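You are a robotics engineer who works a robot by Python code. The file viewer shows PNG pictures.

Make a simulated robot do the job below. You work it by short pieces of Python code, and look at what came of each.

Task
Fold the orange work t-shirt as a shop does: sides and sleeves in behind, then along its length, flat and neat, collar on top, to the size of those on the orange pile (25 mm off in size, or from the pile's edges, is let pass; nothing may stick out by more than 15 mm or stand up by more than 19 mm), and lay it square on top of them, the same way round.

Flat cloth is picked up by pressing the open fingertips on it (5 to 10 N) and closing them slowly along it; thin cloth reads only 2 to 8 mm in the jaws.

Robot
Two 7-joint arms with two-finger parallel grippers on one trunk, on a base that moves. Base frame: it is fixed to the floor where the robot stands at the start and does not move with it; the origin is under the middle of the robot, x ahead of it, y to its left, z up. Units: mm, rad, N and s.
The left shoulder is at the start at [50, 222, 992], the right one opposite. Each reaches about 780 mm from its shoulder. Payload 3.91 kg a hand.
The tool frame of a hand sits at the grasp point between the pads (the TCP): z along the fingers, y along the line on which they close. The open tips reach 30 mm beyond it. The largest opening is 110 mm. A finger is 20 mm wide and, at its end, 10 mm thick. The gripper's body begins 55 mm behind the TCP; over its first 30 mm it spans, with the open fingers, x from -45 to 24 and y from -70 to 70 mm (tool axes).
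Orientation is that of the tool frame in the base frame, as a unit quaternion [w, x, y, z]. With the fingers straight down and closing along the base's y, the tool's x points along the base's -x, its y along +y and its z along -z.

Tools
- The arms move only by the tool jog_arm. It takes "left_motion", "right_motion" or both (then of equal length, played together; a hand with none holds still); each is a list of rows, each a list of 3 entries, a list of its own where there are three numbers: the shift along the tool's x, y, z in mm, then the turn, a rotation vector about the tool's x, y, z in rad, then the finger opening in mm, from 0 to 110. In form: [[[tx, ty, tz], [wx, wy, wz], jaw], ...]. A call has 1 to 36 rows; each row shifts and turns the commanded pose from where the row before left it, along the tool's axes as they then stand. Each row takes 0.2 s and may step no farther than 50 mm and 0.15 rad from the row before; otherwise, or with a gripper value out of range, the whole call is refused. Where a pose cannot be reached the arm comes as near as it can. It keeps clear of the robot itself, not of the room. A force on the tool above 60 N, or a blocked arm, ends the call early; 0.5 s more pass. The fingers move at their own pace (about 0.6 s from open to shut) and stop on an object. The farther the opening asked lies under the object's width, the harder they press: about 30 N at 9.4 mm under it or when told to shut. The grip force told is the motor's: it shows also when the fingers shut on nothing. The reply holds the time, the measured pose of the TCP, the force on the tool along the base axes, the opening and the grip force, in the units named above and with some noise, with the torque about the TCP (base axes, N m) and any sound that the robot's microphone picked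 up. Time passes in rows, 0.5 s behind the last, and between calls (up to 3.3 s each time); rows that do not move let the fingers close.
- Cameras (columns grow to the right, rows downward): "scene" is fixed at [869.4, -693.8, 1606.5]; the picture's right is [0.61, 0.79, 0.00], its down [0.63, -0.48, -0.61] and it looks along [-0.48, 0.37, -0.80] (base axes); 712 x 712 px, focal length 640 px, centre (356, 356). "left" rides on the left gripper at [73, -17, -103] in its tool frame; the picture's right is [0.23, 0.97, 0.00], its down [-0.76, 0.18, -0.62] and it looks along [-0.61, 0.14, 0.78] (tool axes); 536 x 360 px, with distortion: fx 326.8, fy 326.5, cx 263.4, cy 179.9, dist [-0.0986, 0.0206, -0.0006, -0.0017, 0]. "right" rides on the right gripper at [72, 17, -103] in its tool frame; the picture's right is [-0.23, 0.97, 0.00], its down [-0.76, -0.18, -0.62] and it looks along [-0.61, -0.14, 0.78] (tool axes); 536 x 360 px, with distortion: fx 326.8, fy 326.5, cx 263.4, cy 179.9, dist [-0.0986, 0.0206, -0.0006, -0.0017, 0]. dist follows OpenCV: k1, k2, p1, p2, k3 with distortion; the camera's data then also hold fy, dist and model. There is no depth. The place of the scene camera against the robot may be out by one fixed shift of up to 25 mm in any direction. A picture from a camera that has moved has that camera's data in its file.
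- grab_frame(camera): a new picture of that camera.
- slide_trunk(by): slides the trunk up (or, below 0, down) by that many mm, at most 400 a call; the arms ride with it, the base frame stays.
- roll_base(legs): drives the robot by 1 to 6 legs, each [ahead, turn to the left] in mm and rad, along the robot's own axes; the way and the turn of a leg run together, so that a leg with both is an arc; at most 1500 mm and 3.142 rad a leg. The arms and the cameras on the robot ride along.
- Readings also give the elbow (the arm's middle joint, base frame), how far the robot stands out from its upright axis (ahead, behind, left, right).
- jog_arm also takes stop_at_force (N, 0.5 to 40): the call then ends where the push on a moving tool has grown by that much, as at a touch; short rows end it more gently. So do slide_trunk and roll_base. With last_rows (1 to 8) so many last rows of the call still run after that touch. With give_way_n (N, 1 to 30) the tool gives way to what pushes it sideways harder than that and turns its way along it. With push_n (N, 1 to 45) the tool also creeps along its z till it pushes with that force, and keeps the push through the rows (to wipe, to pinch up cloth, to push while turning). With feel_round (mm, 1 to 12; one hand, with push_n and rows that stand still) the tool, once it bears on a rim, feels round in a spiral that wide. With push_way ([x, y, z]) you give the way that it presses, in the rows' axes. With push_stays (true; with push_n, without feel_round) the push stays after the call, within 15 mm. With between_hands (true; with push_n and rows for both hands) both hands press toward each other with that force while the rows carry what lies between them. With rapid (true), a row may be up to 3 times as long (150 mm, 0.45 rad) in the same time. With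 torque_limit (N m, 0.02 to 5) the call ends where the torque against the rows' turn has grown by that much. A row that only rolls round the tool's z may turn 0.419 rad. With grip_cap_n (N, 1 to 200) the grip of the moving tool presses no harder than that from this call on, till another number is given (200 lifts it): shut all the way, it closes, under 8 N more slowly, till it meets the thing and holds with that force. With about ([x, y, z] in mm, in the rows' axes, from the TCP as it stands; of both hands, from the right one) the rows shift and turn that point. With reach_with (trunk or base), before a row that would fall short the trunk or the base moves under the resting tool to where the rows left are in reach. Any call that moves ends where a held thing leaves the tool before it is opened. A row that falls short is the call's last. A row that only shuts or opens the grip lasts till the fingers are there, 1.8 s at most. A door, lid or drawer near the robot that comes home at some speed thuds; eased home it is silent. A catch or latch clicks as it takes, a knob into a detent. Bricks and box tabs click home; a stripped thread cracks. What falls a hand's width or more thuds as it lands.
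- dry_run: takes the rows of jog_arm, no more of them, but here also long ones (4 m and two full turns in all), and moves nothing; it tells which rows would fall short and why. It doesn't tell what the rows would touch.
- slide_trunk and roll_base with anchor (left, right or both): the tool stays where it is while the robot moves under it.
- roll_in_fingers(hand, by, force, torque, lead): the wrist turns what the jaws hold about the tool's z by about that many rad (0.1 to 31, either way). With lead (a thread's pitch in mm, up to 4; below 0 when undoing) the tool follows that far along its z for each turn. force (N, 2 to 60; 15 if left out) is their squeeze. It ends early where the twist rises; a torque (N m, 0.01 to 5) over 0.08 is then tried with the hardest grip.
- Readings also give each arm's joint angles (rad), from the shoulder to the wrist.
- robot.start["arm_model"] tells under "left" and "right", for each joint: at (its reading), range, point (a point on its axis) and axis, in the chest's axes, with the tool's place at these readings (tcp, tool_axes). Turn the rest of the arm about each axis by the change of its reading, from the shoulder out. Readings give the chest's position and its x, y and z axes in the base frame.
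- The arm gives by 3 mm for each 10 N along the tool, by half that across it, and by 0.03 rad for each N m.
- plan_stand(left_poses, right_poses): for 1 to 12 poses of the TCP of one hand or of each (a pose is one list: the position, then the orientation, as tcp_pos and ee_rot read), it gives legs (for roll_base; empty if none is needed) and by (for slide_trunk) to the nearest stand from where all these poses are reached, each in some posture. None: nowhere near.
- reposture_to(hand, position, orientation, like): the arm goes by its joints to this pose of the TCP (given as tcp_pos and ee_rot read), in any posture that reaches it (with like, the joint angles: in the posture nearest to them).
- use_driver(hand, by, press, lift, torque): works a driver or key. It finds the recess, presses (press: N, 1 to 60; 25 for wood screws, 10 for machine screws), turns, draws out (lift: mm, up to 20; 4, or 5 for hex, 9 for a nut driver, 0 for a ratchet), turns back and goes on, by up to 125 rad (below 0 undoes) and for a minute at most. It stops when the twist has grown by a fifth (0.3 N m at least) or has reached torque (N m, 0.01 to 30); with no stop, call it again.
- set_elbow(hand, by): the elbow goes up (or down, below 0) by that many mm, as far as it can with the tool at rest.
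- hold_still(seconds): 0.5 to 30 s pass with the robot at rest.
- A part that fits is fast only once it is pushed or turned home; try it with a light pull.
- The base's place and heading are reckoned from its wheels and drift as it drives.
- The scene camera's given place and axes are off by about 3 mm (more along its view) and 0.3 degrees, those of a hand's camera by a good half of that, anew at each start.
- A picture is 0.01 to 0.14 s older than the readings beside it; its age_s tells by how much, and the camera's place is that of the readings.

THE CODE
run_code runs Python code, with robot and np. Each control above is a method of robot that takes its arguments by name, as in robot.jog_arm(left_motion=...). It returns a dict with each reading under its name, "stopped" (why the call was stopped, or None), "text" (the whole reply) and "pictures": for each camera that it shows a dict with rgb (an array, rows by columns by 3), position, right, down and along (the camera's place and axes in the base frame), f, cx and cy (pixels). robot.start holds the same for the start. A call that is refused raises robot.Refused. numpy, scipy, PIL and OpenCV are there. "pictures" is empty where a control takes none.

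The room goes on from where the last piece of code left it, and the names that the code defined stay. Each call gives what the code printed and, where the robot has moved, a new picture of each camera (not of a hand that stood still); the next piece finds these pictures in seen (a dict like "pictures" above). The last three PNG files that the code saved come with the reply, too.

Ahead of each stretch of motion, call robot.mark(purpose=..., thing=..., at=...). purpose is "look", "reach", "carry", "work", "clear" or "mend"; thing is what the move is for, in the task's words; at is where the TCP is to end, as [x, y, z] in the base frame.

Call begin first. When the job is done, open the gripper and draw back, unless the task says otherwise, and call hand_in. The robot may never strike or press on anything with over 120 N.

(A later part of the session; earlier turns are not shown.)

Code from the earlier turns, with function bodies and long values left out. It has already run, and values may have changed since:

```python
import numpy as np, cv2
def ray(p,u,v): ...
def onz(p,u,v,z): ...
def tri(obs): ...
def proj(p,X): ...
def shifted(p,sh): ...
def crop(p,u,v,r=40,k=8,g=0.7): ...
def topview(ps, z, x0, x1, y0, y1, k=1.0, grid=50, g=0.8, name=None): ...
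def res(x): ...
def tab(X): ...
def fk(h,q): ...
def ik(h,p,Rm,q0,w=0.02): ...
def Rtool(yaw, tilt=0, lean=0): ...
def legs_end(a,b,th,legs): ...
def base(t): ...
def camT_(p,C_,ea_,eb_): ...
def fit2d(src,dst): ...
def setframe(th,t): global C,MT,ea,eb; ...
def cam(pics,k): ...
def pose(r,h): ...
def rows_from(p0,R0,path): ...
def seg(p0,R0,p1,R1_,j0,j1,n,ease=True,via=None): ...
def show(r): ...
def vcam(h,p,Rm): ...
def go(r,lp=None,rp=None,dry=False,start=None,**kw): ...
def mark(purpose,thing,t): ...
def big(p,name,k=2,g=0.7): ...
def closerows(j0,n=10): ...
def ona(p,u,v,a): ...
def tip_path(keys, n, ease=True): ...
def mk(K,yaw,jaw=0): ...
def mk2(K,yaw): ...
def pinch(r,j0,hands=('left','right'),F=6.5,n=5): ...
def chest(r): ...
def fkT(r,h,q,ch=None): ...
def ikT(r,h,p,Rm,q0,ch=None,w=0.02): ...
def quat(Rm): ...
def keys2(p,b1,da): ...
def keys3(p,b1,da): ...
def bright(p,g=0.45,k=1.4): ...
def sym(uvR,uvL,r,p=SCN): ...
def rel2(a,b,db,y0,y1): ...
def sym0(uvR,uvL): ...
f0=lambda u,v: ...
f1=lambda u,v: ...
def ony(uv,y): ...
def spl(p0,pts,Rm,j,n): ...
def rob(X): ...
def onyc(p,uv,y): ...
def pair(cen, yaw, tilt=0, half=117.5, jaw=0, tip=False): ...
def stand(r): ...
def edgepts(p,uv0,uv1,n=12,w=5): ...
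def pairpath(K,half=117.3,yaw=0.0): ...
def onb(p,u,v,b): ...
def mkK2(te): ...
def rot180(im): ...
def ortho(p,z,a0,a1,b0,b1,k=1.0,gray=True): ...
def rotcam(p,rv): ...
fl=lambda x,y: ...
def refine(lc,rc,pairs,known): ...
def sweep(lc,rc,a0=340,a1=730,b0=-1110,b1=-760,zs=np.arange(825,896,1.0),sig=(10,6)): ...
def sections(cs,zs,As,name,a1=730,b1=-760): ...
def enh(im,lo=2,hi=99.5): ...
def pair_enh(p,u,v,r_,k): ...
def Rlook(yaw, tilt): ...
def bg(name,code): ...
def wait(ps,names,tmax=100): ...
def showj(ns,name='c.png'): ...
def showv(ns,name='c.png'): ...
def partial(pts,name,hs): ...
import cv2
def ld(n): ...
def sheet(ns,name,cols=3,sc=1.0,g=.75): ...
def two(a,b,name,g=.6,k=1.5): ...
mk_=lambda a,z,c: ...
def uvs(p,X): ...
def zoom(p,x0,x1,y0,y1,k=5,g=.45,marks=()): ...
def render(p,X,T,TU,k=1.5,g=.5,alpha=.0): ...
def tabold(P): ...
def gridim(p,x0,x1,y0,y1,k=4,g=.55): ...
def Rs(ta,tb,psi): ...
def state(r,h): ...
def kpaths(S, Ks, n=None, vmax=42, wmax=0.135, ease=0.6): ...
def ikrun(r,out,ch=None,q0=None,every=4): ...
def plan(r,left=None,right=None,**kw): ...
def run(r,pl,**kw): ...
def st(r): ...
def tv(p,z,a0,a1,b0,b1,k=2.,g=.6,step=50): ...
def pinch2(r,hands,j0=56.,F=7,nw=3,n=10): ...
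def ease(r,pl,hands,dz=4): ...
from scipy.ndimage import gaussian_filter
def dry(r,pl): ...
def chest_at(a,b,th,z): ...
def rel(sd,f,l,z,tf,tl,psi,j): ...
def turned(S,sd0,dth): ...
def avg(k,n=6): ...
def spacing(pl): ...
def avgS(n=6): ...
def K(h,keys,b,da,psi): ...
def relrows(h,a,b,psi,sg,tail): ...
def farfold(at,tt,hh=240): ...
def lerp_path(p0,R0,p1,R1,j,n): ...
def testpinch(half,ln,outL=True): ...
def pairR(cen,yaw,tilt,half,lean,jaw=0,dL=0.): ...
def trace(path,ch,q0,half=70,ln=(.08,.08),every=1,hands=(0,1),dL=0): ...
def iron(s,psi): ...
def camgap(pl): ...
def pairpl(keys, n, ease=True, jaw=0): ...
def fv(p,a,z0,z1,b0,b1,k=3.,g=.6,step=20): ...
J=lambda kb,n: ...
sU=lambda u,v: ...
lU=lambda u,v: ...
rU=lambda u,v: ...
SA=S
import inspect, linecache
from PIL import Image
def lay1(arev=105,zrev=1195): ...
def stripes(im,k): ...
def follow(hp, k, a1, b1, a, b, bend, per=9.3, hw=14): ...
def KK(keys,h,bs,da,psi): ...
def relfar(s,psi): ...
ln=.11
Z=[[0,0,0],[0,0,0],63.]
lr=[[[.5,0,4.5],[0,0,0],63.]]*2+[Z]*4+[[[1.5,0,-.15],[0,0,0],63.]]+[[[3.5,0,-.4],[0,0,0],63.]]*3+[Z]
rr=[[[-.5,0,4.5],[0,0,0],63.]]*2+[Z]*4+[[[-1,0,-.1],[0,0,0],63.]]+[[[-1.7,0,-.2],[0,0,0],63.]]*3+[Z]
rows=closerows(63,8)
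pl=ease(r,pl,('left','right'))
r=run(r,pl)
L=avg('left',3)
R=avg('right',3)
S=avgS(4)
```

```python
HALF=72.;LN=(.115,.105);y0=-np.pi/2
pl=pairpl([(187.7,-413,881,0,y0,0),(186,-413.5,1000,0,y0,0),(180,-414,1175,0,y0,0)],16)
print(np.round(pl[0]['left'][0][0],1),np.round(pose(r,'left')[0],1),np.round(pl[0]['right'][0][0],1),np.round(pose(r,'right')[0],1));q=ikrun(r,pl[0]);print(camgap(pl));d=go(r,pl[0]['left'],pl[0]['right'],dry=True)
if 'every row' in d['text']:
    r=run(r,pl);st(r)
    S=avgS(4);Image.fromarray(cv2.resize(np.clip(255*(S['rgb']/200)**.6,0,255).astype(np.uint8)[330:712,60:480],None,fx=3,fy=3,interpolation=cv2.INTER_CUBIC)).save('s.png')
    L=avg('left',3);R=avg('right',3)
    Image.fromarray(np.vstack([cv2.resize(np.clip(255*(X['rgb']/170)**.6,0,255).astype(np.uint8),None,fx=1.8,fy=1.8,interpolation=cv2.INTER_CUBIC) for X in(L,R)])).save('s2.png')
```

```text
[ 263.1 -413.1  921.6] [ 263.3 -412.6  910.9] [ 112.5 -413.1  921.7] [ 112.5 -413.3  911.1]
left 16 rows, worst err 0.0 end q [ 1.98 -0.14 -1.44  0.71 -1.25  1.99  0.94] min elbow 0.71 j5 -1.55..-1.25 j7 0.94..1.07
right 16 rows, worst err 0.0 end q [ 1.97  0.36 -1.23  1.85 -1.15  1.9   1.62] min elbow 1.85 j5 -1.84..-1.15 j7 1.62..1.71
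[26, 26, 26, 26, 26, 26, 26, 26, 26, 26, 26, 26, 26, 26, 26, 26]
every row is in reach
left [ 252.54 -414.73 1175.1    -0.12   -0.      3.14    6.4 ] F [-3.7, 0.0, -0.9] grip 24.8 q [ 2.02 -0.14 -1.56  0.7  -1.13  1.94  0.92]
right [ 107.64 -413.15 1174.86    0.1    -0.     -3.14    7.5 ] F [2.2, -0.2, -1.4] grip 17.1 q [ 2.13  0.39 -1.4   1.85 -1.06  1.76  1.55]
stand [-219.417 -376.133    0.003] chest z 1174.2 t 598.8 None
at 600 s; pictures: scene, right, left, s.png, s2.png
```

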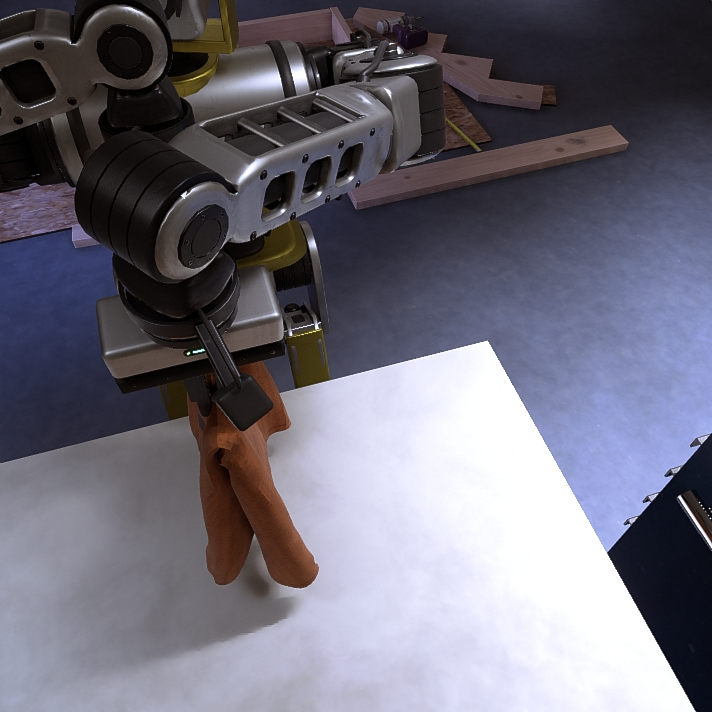

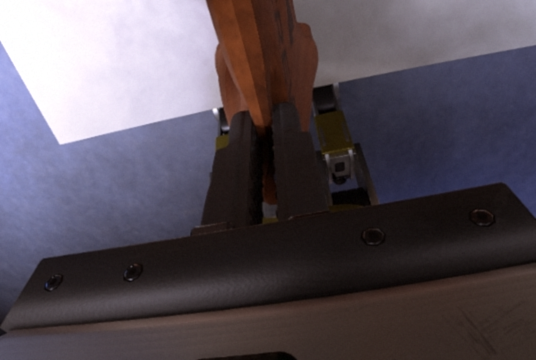

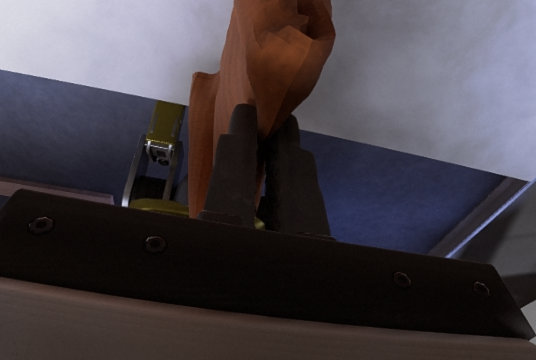

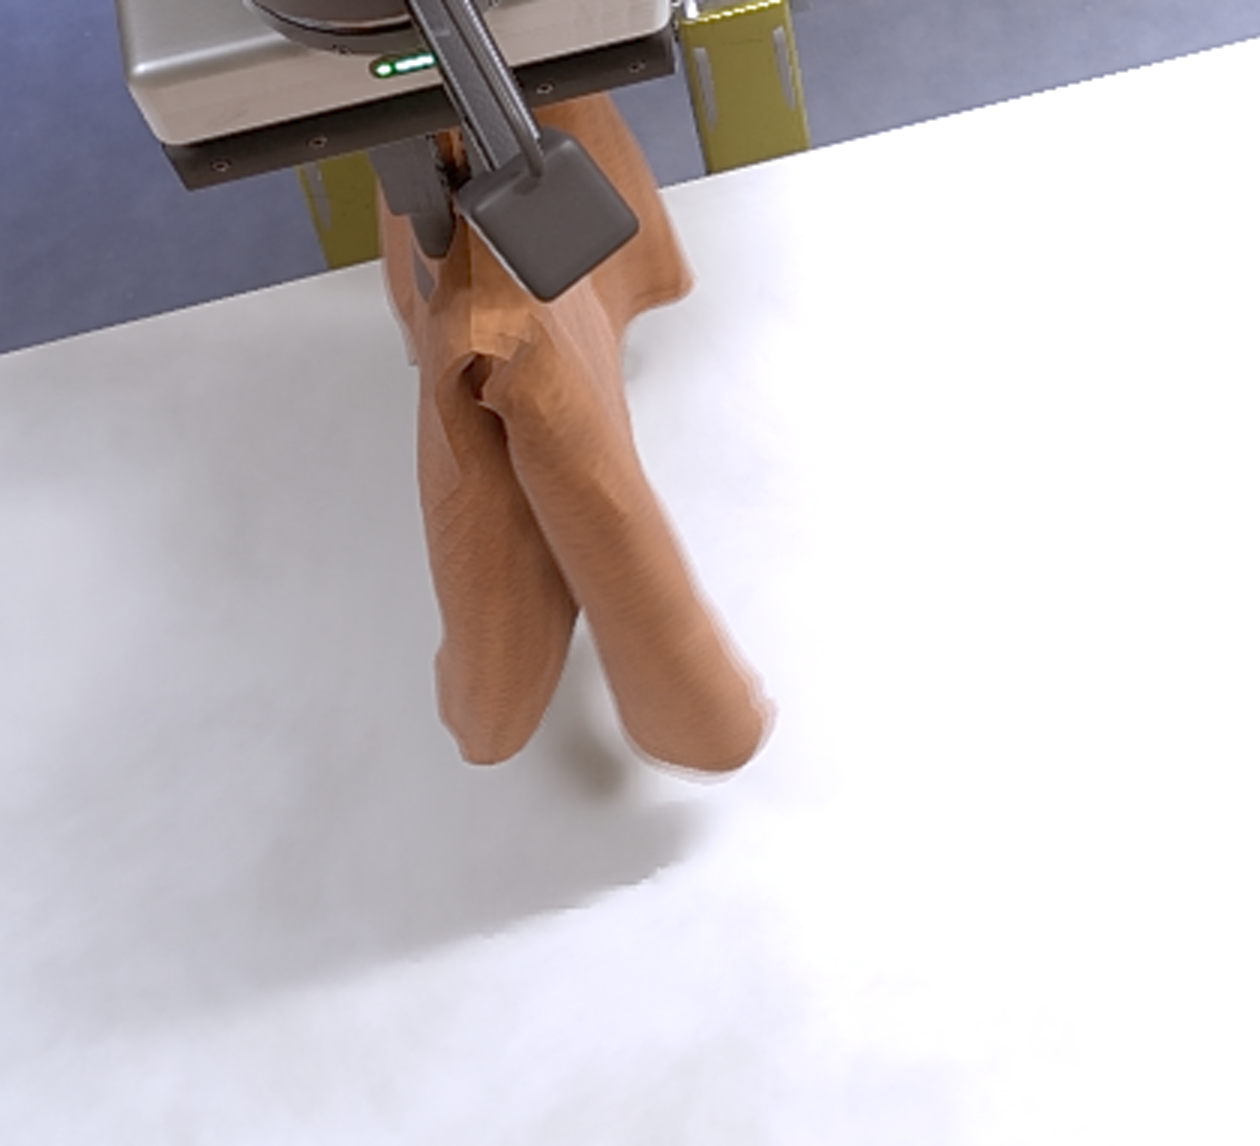

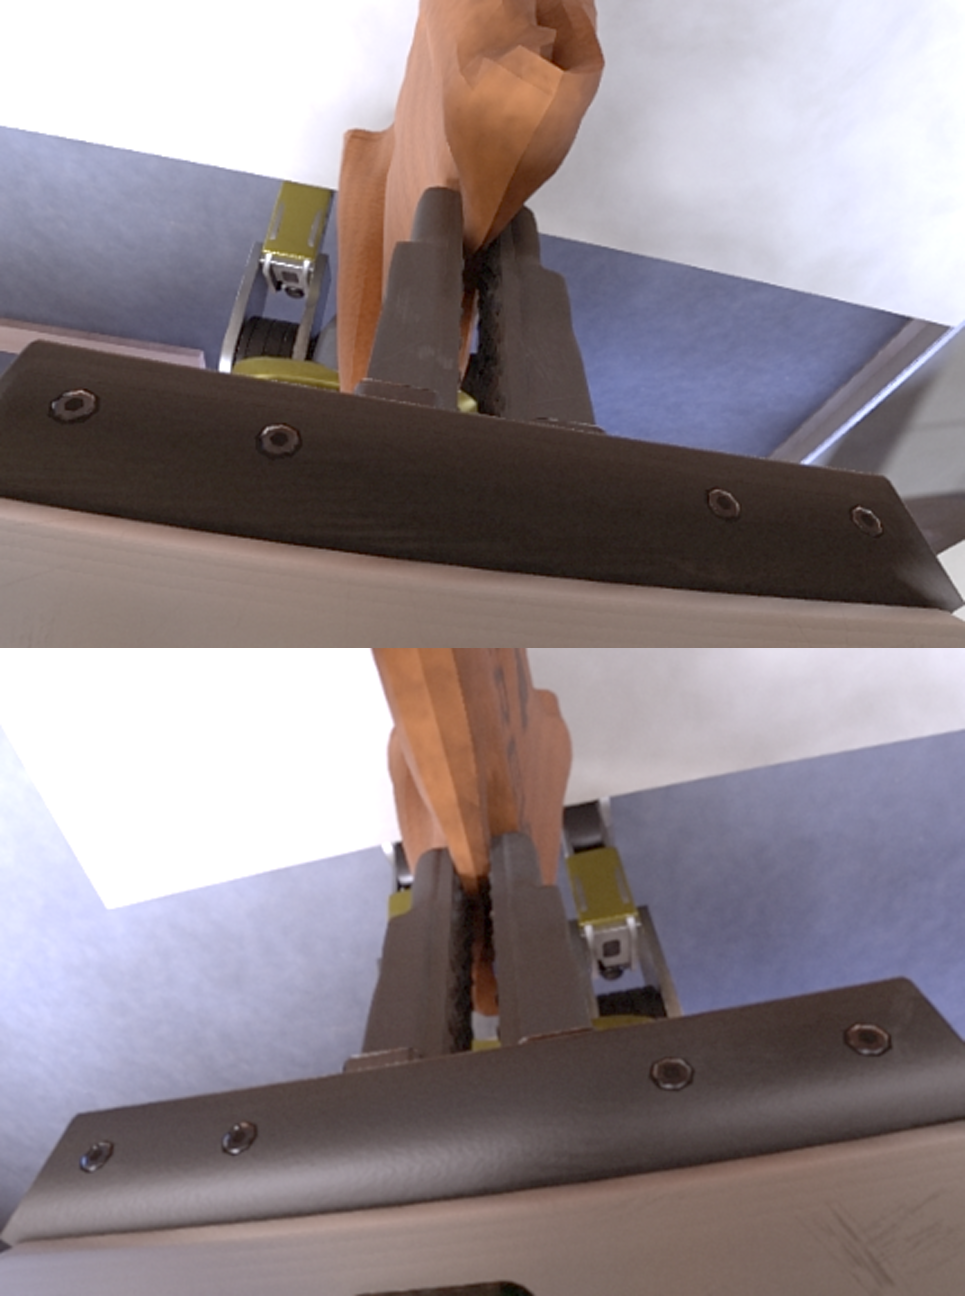

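```python
pl=pairpl([(180,-414,1175,0,y0,0),(162,-403,1184,.08,-1.1,0),(140,-388,1192,.2,-.45,.06),(128,-376,1196,.32,0.003,.12)],20)
q=ikrun(r,pl[0]);print(camgap(pl));d=go(r,pl[0]['left'],pl[0]['right'],dry=True)
if 'every row' in d['text']:
    mark('carry','folded orange t-shirt (to the orange pile)',(360,-1005,875))
    r=run(r,pl);st(r)
    S=avgS(4);Image.fromarray(cv2.resize(np.clip(255*(S['rgb']/200)**.6,0,255).astype(np.uint8)[200:560,60:420],None,fx=3.3,fy=3.3,interpolation=cv2.INTER_CUBIC)).save('s.png')
```

```text
left 20 rows, worst err 0.0 end q [ 2.39  0.61 -1.6   2.01 -1.08  1.51  2.85] min elbow 0.75 j5 -1.12..-1.02 j7 0.98..2.85
right 20 rows, worst err 0.0 end q [ 1.96  0.53 -1.12  2.01 -1.29  1.88 -0.02] min elbow 1.86 j5 -1.29..-1.06 j7 -0.02..1.52
[26, 26, 26, 26, 26, 26, 26, 26, 26, 25, 25, 24, 24, 24, 23, 23, 22, 22, 21, 21]
every row is in reach
left [ 128.21 -304.41 1196.16    0.32   -0.12    4.57    6.1 ] F [-1.4, -2.0, -1.0] grip 23.8 q [ 2.37  0.61 -1.59  2.01 -1.09  1.52  2.86]
right [ 128.04 -447.83 1195.91    0.32    0.11   -1.55    7.  ] F [0.9, 2.7, -0.7] grip 15.6 q [ 2.11  0.58 -1.29  2.01 -1.22  1.74 -0.06]
stand [-219.417 -376.133    0.003] chest z 1173.7 t 604.4 None
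at 605 s; pictures: scene, right, left, s.png
```

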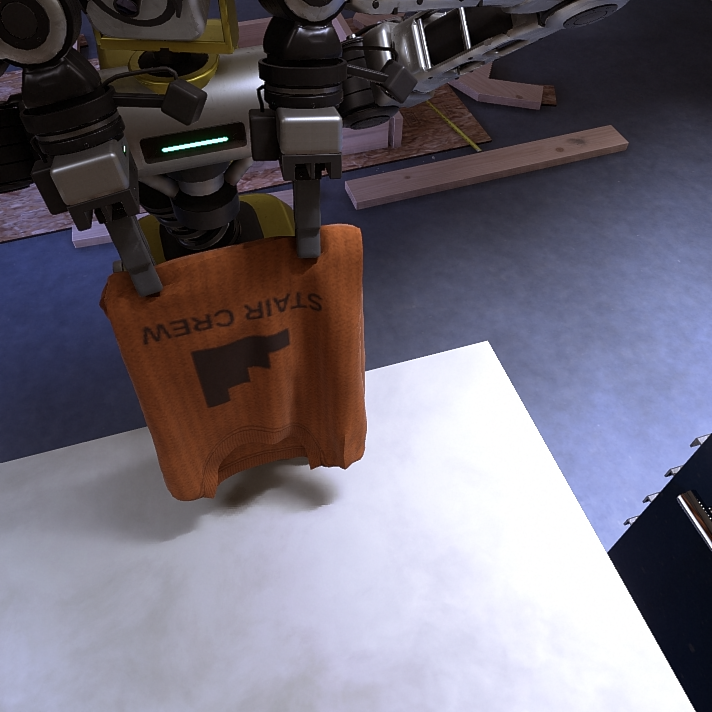

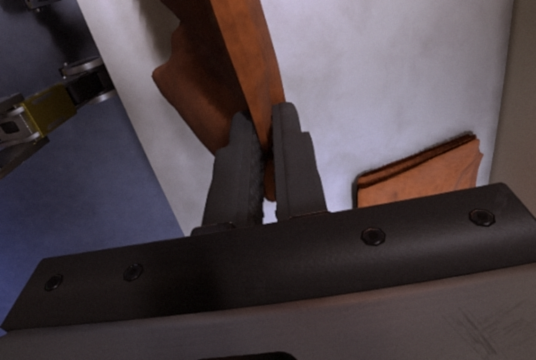

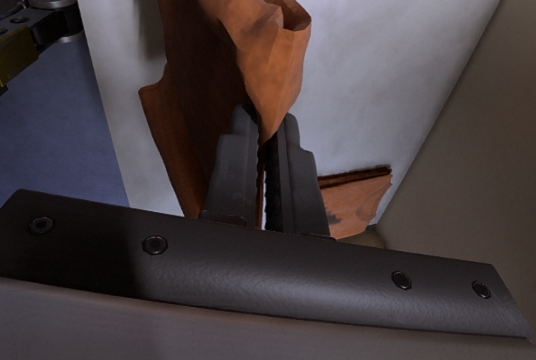

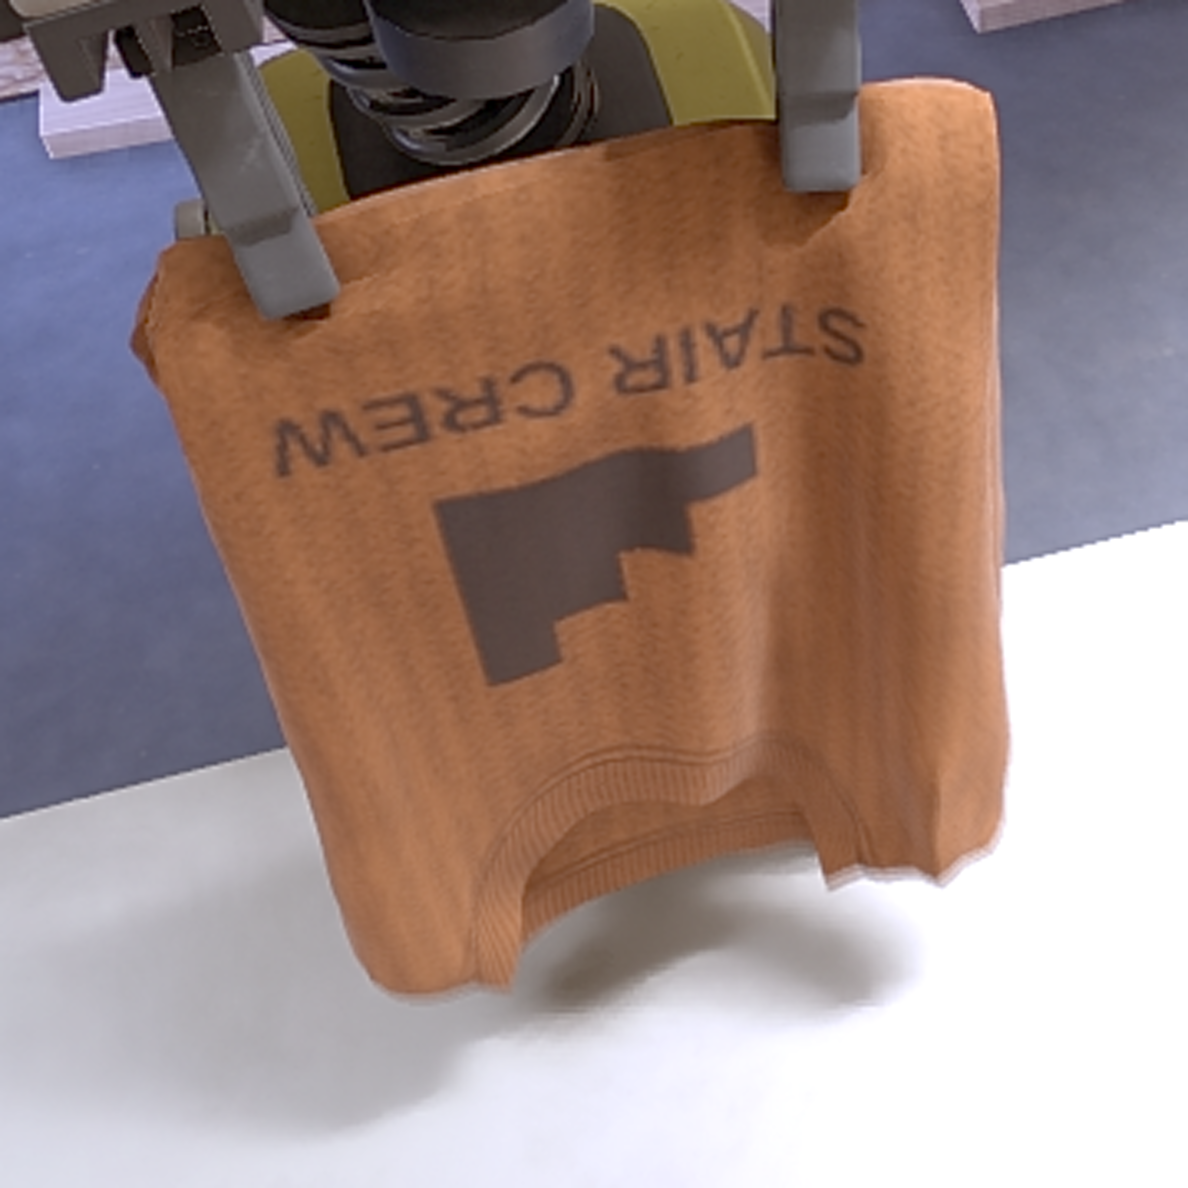

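```python
S=avgS(8);SB=S
for nm,pts in dict(top=[(106,292),(362,232)],mid=[(132,385),(363,345)],low=[(163,480),(366,430)],sh=[(174,498),(364,456)],tips=[(214,498),(311,468)],fing=[(149,294),(309,257)]).items():
    for a in(135,150,165):
        P=[ona(S,u,v,a) for u,v in pts];print(nm,a,np.round(P[0][1:]),np.round(P[1][1:]),'w %.0f c %.0f'%(P[1][1]-P[0][1],(P[0][1]+P[1][1])/2))
Image.fromarray(fv(S,148,830,1240,-560,-200,k=2.6)).save('s.png')
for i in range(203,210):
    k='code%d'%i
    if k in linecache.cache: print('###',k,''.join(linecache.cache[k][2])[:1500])
```

```text
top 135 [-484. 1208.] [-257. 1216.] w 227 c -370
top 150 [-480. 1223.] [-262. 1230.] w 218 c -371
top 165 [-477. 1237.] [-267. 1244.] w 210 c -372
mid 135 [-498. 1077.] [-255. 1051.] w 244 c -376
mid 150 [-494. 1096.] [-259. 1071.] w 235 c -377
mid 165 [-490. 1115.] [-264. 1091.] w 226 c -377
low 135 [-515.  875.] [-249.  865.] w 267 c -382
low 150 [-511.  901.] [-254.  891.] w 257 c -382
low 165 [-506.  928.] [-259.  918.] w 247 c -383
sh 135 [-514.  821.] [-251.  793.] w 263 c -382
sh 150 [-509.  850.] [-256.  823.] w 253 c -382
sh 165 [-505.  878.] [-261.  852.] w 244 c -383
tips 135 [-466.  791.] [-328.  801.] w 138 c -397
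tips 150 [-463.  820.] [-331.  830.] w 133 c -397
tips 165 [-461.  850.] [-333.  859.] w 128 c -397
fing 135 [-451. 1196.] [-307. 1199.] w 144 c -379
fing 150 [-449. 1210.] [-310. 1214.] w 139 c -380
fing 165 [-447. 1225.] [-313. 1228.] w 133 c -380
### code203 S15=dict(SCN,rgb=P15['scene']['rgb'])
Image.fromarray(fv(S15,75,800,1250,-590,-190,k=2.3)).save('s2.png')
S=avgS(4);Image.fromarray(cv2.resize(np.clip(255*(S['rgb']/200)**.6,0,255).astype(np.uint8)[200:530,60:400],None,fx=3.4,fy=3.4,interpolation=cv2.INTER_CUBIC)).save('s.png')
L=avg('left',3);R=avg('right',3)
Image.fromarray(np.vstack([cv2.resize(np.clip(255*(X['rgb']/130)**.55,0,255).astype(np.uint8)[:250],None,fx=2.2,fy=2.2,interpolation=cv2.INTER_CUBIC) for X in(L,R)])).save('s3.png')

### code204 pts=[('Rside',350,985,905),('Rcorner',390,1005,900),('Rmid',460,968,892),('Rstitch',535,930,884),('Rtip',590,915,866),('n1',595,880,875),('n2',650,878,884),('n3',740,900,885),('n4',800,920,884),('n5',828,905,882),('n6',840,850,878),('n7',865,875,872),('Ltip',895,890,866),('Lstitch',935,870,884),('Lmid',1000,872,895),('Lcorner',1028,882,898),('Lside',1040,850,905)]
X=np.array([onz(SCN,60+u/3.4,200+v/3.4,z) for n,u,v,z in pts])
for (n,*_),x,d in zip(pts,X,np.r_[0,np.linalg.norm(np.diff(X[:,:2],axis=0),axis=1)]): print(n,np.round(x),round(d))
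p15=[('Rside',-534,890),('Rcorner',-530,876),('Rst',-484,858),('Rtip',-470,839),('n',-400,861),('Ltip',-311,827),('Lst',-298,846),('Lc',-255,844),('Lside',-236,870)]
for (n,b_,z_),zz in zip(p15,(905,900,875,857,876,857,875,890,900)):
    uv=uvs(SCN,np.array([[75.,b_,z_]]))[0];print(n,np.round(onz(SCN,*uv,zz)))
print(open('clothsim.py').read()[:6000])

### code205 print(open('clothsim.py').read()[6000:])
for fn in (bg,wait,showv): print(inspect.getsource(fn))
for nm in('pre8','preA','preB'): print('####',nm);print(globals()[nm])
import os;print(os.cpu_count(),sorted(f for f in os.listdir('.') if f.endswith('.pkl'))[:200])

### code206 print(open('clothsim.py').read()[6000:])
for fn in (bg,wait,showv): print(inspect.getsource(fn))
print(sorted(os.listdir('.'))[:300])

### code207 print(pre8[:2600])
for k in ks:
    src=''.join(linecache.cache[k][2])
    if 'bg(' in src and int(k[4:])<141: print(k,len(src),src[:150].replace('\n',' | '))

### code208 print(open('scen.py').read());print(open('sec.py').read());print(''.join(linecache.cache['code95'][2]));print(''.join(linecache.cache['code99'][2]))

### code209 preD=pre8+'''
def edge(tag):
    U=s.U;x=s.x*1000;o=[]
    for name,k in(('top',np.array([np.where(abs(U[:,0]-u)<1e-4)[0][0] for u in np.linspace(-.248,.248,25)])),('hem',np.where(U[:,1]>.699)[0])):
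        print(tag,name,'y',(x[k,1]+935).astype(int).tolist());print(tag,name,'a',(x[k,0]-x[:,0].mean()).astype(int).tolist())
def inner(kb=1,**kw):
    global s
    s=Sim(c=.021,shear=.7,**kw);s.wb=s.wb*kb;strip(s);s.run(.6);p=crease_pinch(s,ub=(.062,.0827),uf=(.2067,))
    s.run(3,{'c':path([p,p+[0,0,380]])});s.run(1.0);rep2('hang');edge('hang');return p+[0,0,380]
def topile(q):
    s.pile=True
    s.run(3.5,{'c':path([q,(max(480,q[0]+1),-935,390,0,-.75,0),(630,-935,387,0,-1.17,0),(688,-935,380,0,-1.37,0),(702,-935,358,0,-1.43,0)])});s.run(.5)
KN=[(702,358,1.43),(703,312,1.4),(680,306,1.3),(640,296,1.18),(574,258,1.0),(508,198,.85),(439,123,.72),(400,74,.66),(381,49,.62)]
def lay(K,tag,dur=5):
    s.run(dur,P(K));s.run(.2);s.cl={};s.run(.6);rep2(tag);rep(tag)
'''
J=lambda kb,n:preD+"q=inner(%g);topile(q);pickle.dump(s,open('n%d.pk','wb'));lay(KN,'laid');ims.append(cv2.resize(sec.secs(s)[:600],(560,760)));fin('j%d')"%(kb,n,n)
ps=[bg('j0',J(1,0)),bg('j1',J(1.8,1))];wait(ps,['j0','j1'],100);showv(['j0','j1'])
at 606 s; pictures: s.png
```

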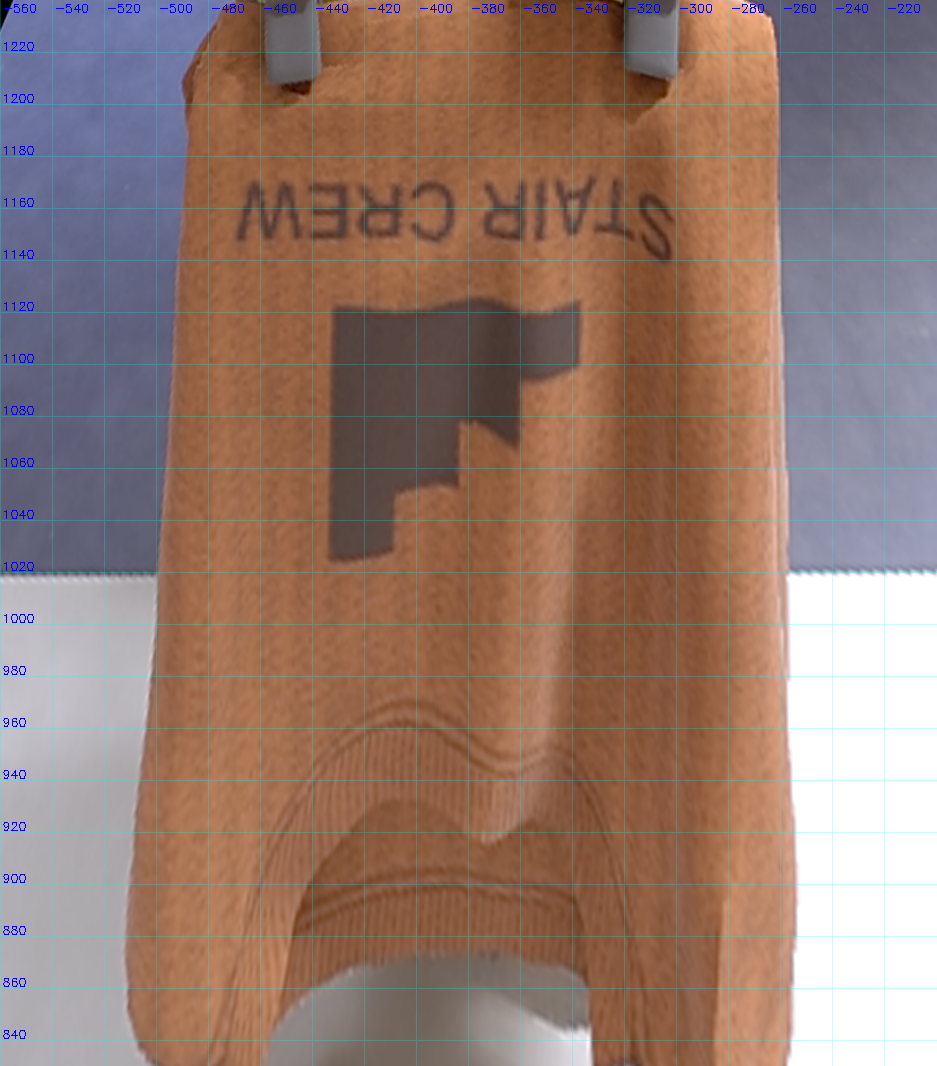

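```python
A1=fv(SA,175+30,820,1260,-580,-180,k=1.6);A2=fv(SB,128+30,820,1260,-580,-180,k=1.6)
Image.fromarray(np.hstack([A1,A2])).save('s.png')
import os;print(sorted(os.listdir('.'))[:120])
```

```text
['.link', '.mark', '.new', '.shown', '__pycache__', 'b0.pk', 'c.png', 'clothsim.py', 'f0.pk', 'f1_a.pk', 'f1_b.pk', 'h.png', 'h2.pk', 'h3.pk', 'hang0.pk', 'hang1.pk', 'j0.jpg', 'j0.log', 'j0.py', 'j1.jpg', 'j1.log', 'j1.py', 'l.png', 'm1.pk', 'm2.pk', 'n0.pk', 'n1.pk', 'now.json', 'now_left.png', 'now_right.png', 'now_scene.png', 'o0.pk', 'o1.pk', 'o_52_36.pk', 'o_52_50.pk', 'o_62_50.pk', 'o_73_36.pk', 'o_73_50.pk', 'open1.pk', 'pics', 'printed.txt', 'r.png', 's.png', 's0.pk', 's1.pk', 's2.png', 's3.png', 's73.pk', 's_left.png', 's_right.png', 's_scene.png', 'scen.py', 'sec.py', 'sp_a.pk', 'sp_b.pk', 'sp_c.pk', 'sp_d.pk', 'strip.pk', 't.png', 't0.pk', 't1.pk', 't1.png', 't2.pk', 't2.png', 't3.png', 'u0.pk', 'z1.pk', 'z2.pk']
at 606 s; pictures: s.png
```

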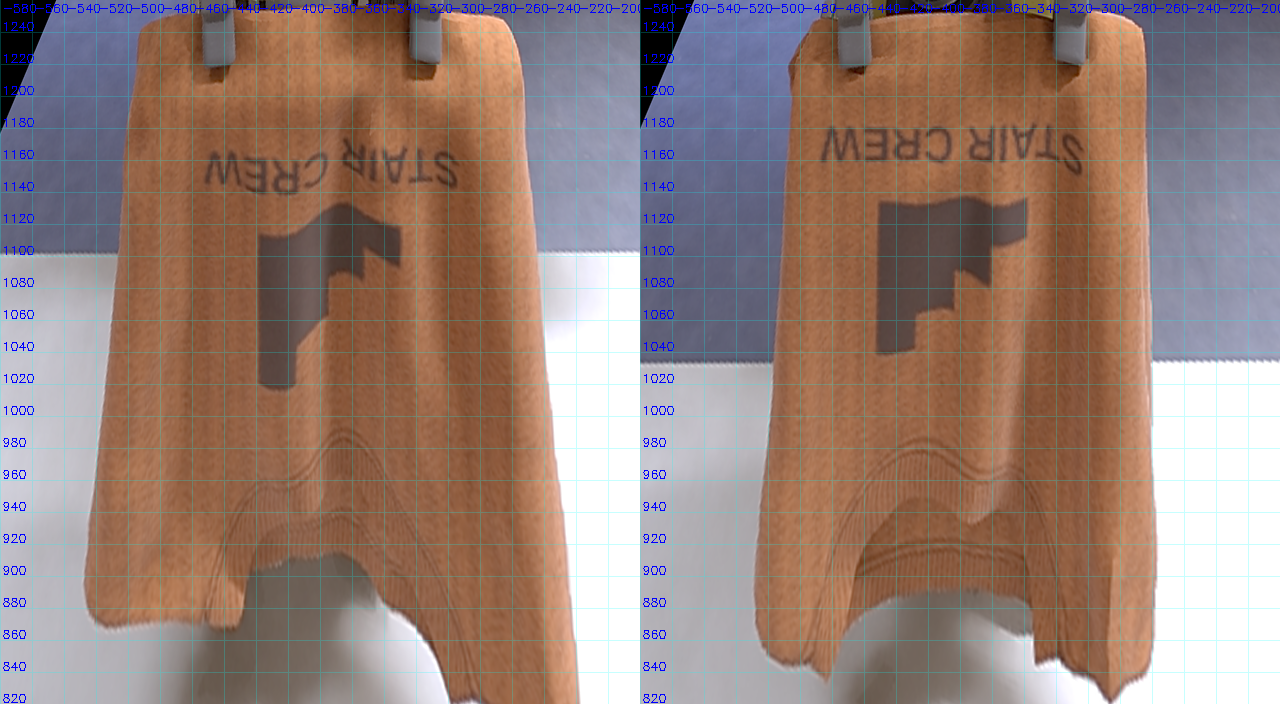

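```python
sd=stand(r);print(sd)
legs=[[-85,1.529],[-563,0],[90,-1.532]]
e=legs_end(*sd,legs);print(np.round(e,3),np.round(legs_end(*sd,legs[:1]),2),np.round(legs_end(*sd,legs[:2]),2))
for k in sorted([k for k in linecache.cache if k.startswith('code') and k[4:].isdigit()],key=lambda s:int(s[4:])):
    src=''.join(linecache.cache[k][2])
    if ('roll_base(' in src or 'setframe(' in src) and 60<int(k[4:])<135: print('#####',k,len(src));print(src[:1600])
print([l for l in r['text'].split('\n') if 'stands out' in l or 'ahead' in l])
```

```text
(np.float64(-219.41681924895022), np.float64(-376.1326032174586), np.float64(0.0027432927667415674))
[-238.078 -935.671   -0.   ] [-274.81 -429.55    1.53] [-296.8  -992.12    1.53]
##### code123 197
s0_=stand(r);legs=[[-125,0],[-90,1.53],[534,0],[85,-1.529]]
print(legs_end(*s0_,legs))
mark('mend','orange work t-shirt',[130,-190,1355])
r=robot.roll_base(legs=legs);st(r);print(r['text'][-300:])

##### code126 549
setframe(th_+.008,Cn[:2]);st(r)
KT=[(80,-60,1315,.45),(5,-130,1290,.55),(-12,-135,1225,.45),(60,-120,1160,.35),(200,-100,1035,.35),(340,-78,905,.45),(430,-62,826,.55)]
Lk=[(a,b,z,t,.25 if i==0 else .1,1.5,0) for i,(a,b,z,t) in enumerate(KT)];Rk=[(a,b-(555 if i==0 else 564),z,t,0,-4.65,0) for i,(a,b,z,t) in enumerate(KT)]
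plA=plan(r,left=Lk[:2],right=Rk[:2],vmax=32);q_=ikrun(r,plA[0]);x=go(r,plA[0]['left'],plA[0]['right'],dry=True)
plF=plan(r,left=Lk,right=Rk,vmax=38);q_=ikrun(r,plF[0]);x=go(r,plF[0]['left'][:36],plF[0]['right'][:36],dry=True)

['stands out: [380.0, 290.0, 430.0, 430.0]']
at 606 s; pictures: none, as the robot has not moved
```

```python
mark('carry','folded orange t-shirt (to the orange pile)',(360,-1005,875))
legs=[[-85,1.529],[-563,0],[90,-1.532]]
r=robot.roll_base(legs=legs);st(r);print(r['text'][-400:])
```

```text
left [ 120.23 -853.54 1196.21    0.32   -0.12    4.58    6.1 ] F [-0.9, -1.4, -1.0] grip 24.1 q [ 2.37  0.61 -1.59  2.   -1.09  1.52  2.86]
right [ 120.75 -997.09 1196.1     0.32    0.11   -1.55    6.7 ] F [-0.5, 1.7, -0.7] grip 14.4 q [ 2.11  0.58 -1.29  2.01 -1.22  1.74 -0.06]
stand [-227.876 -927.505    0.011] chest z 1173.7 t 616.5 None
ap: 6.7
right_finger_force: 14.4
right_joint angles: [2.107, 0.578, -1.288, 2.007, -1.222, 1.745, -0.061]
right_elbow: [67.0, -1350.0, 1311.0]
trunk travel left (down, up): [-416.0, 67.0]
robot x, y, heading: [-73.7, -915.4, -0.317]
stands out: [380.0, 290.0, 430.0, 430.0]
chest position: [-73.7, -915.0, 1173.7]
chest axes: [[0.9494, -0.3141, 0.0001], [0.3141, 0.9494, -0.0001], [0.0, 0.0001, 1.0]]
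at 617 s; pictures: scene, right, left
```

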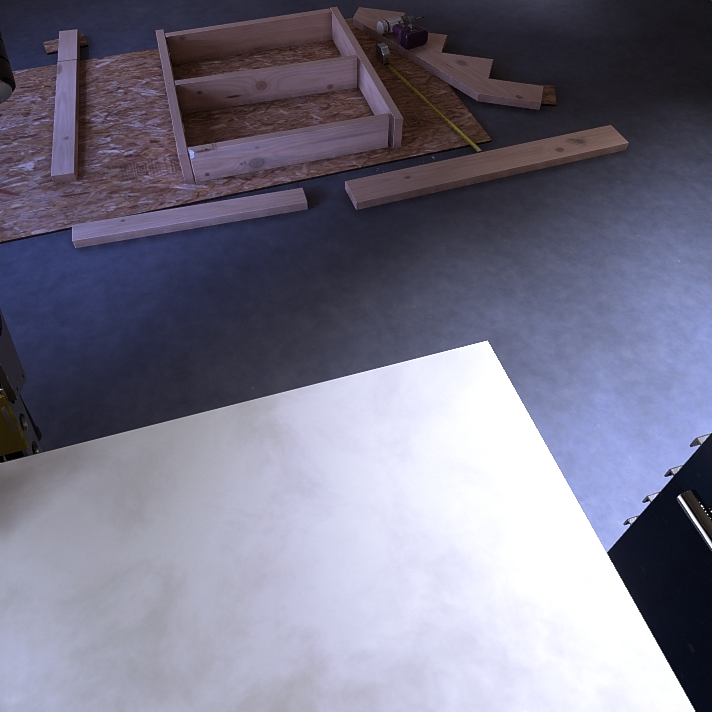

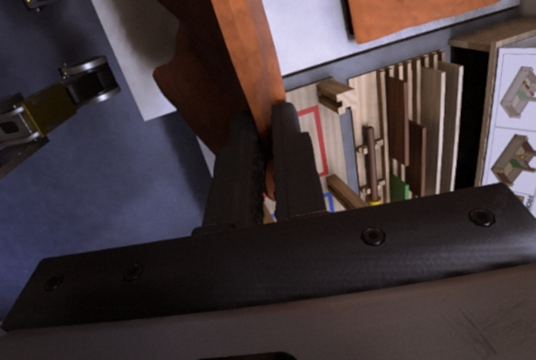

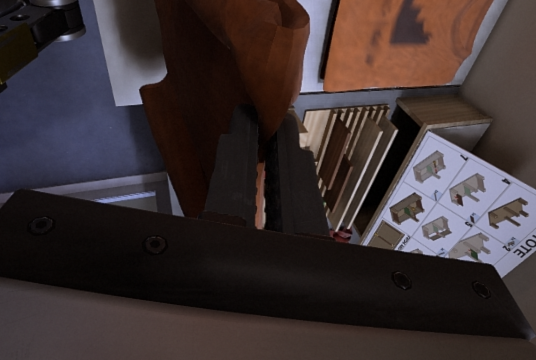

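```python
L=avg('left',8);R=avg('right',8)
Image.fromarray(np.hstack([tv(L,802,-40,800,-1140,-740,k=1.5,g=.55),tv(R,802,-40,800,-1140,-740,k=1.5,g=.55)])).save('s.png')
def edgepts(p,P0,P1,n,z=802,hw=22,ch=None):
    # brightness edge across the segment P0-P1 (table axes)
    from scipy.ndimage import map_coordinates as mc
    P0=np.array(P0,float);P1=np.array(P1,float);t=(P1-P0)/np.linalg.norm(P1-P0);nrm=np.array([-t[1],t[0]]);d=np.arange(-hw,hw+.01,.25);out=[]
    g=np.asarray(p['rgb'],float)@(ch if ch is not None else [.3,.5,.2])
    for s_ in np.linspace(0,1,n):
        c=P0+s_*(P1-P0);v=0
        for e in(-3,0,3):
            X=np.c_[c+e*t+d[:,None]*nrm,np.full(len(d),z)];uv=uvs(p,X);v=v+mc(g,[uv[:,1],uv[:,0]],order=1,mode='nearest')
        gr=np.abs(np.gradient(gaussian_filter(v,3)));out.append(c+d[gr.argmax()]*nrm)
    return np.array(out)
for nm,p in(('L',L),('R',R)):
    print(nm,'front',np.round(edgepts(p,(0,-930),(0,-1080),6),1).tolist())
print('L right',np.round(edgepts(L,(10,-1093),(45,-1093),3),1).tolist(),np.round(edgepts(L,(330,-1093),(740,-1093),6,hw=14),1).tolist())
print('R right',np.round(edgepts(R,(10,-1093),(45,-1093),3),1).tolist(),np.round(edgepts(R,(230,-1093),(700,-1093),7,hw=14),1).tolist())
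```

```text
L front [[-8.8, -930.0], [10.0, -960.0], [10.2, -990.0], [10.5, -1020.0], [10.8, -1050.0], [11.0, -1080.0]]
R front [[13.8, -930.0], [14.2, -960.0], [14.5, -990.0], [14.8, -1020.0], [15.2, -1050.0], [15.5, -1080.0]]
L right [[10.0, -1083.0], [27.5, -1083.5], [45.0, -1083.8]] [[330.0, -1102.8], [412.0, -1080.8], [494.0, -1080.2], [576.0, -1085.2], [658.0, -1084.0], [740.0, -1082.5]]
R right [[10.0, -1095.8], [27.5, -1088.2], [45.0, -1088.2]] [[230.0, -1086.5], [308.3, -1085.5], [386.7, -1084.8], [465.0, -1084.0], [543.3, -1083.2], [621.7, -1082.2], [700.0, -1081.5]]
at 618 s; pictures: s.png
```

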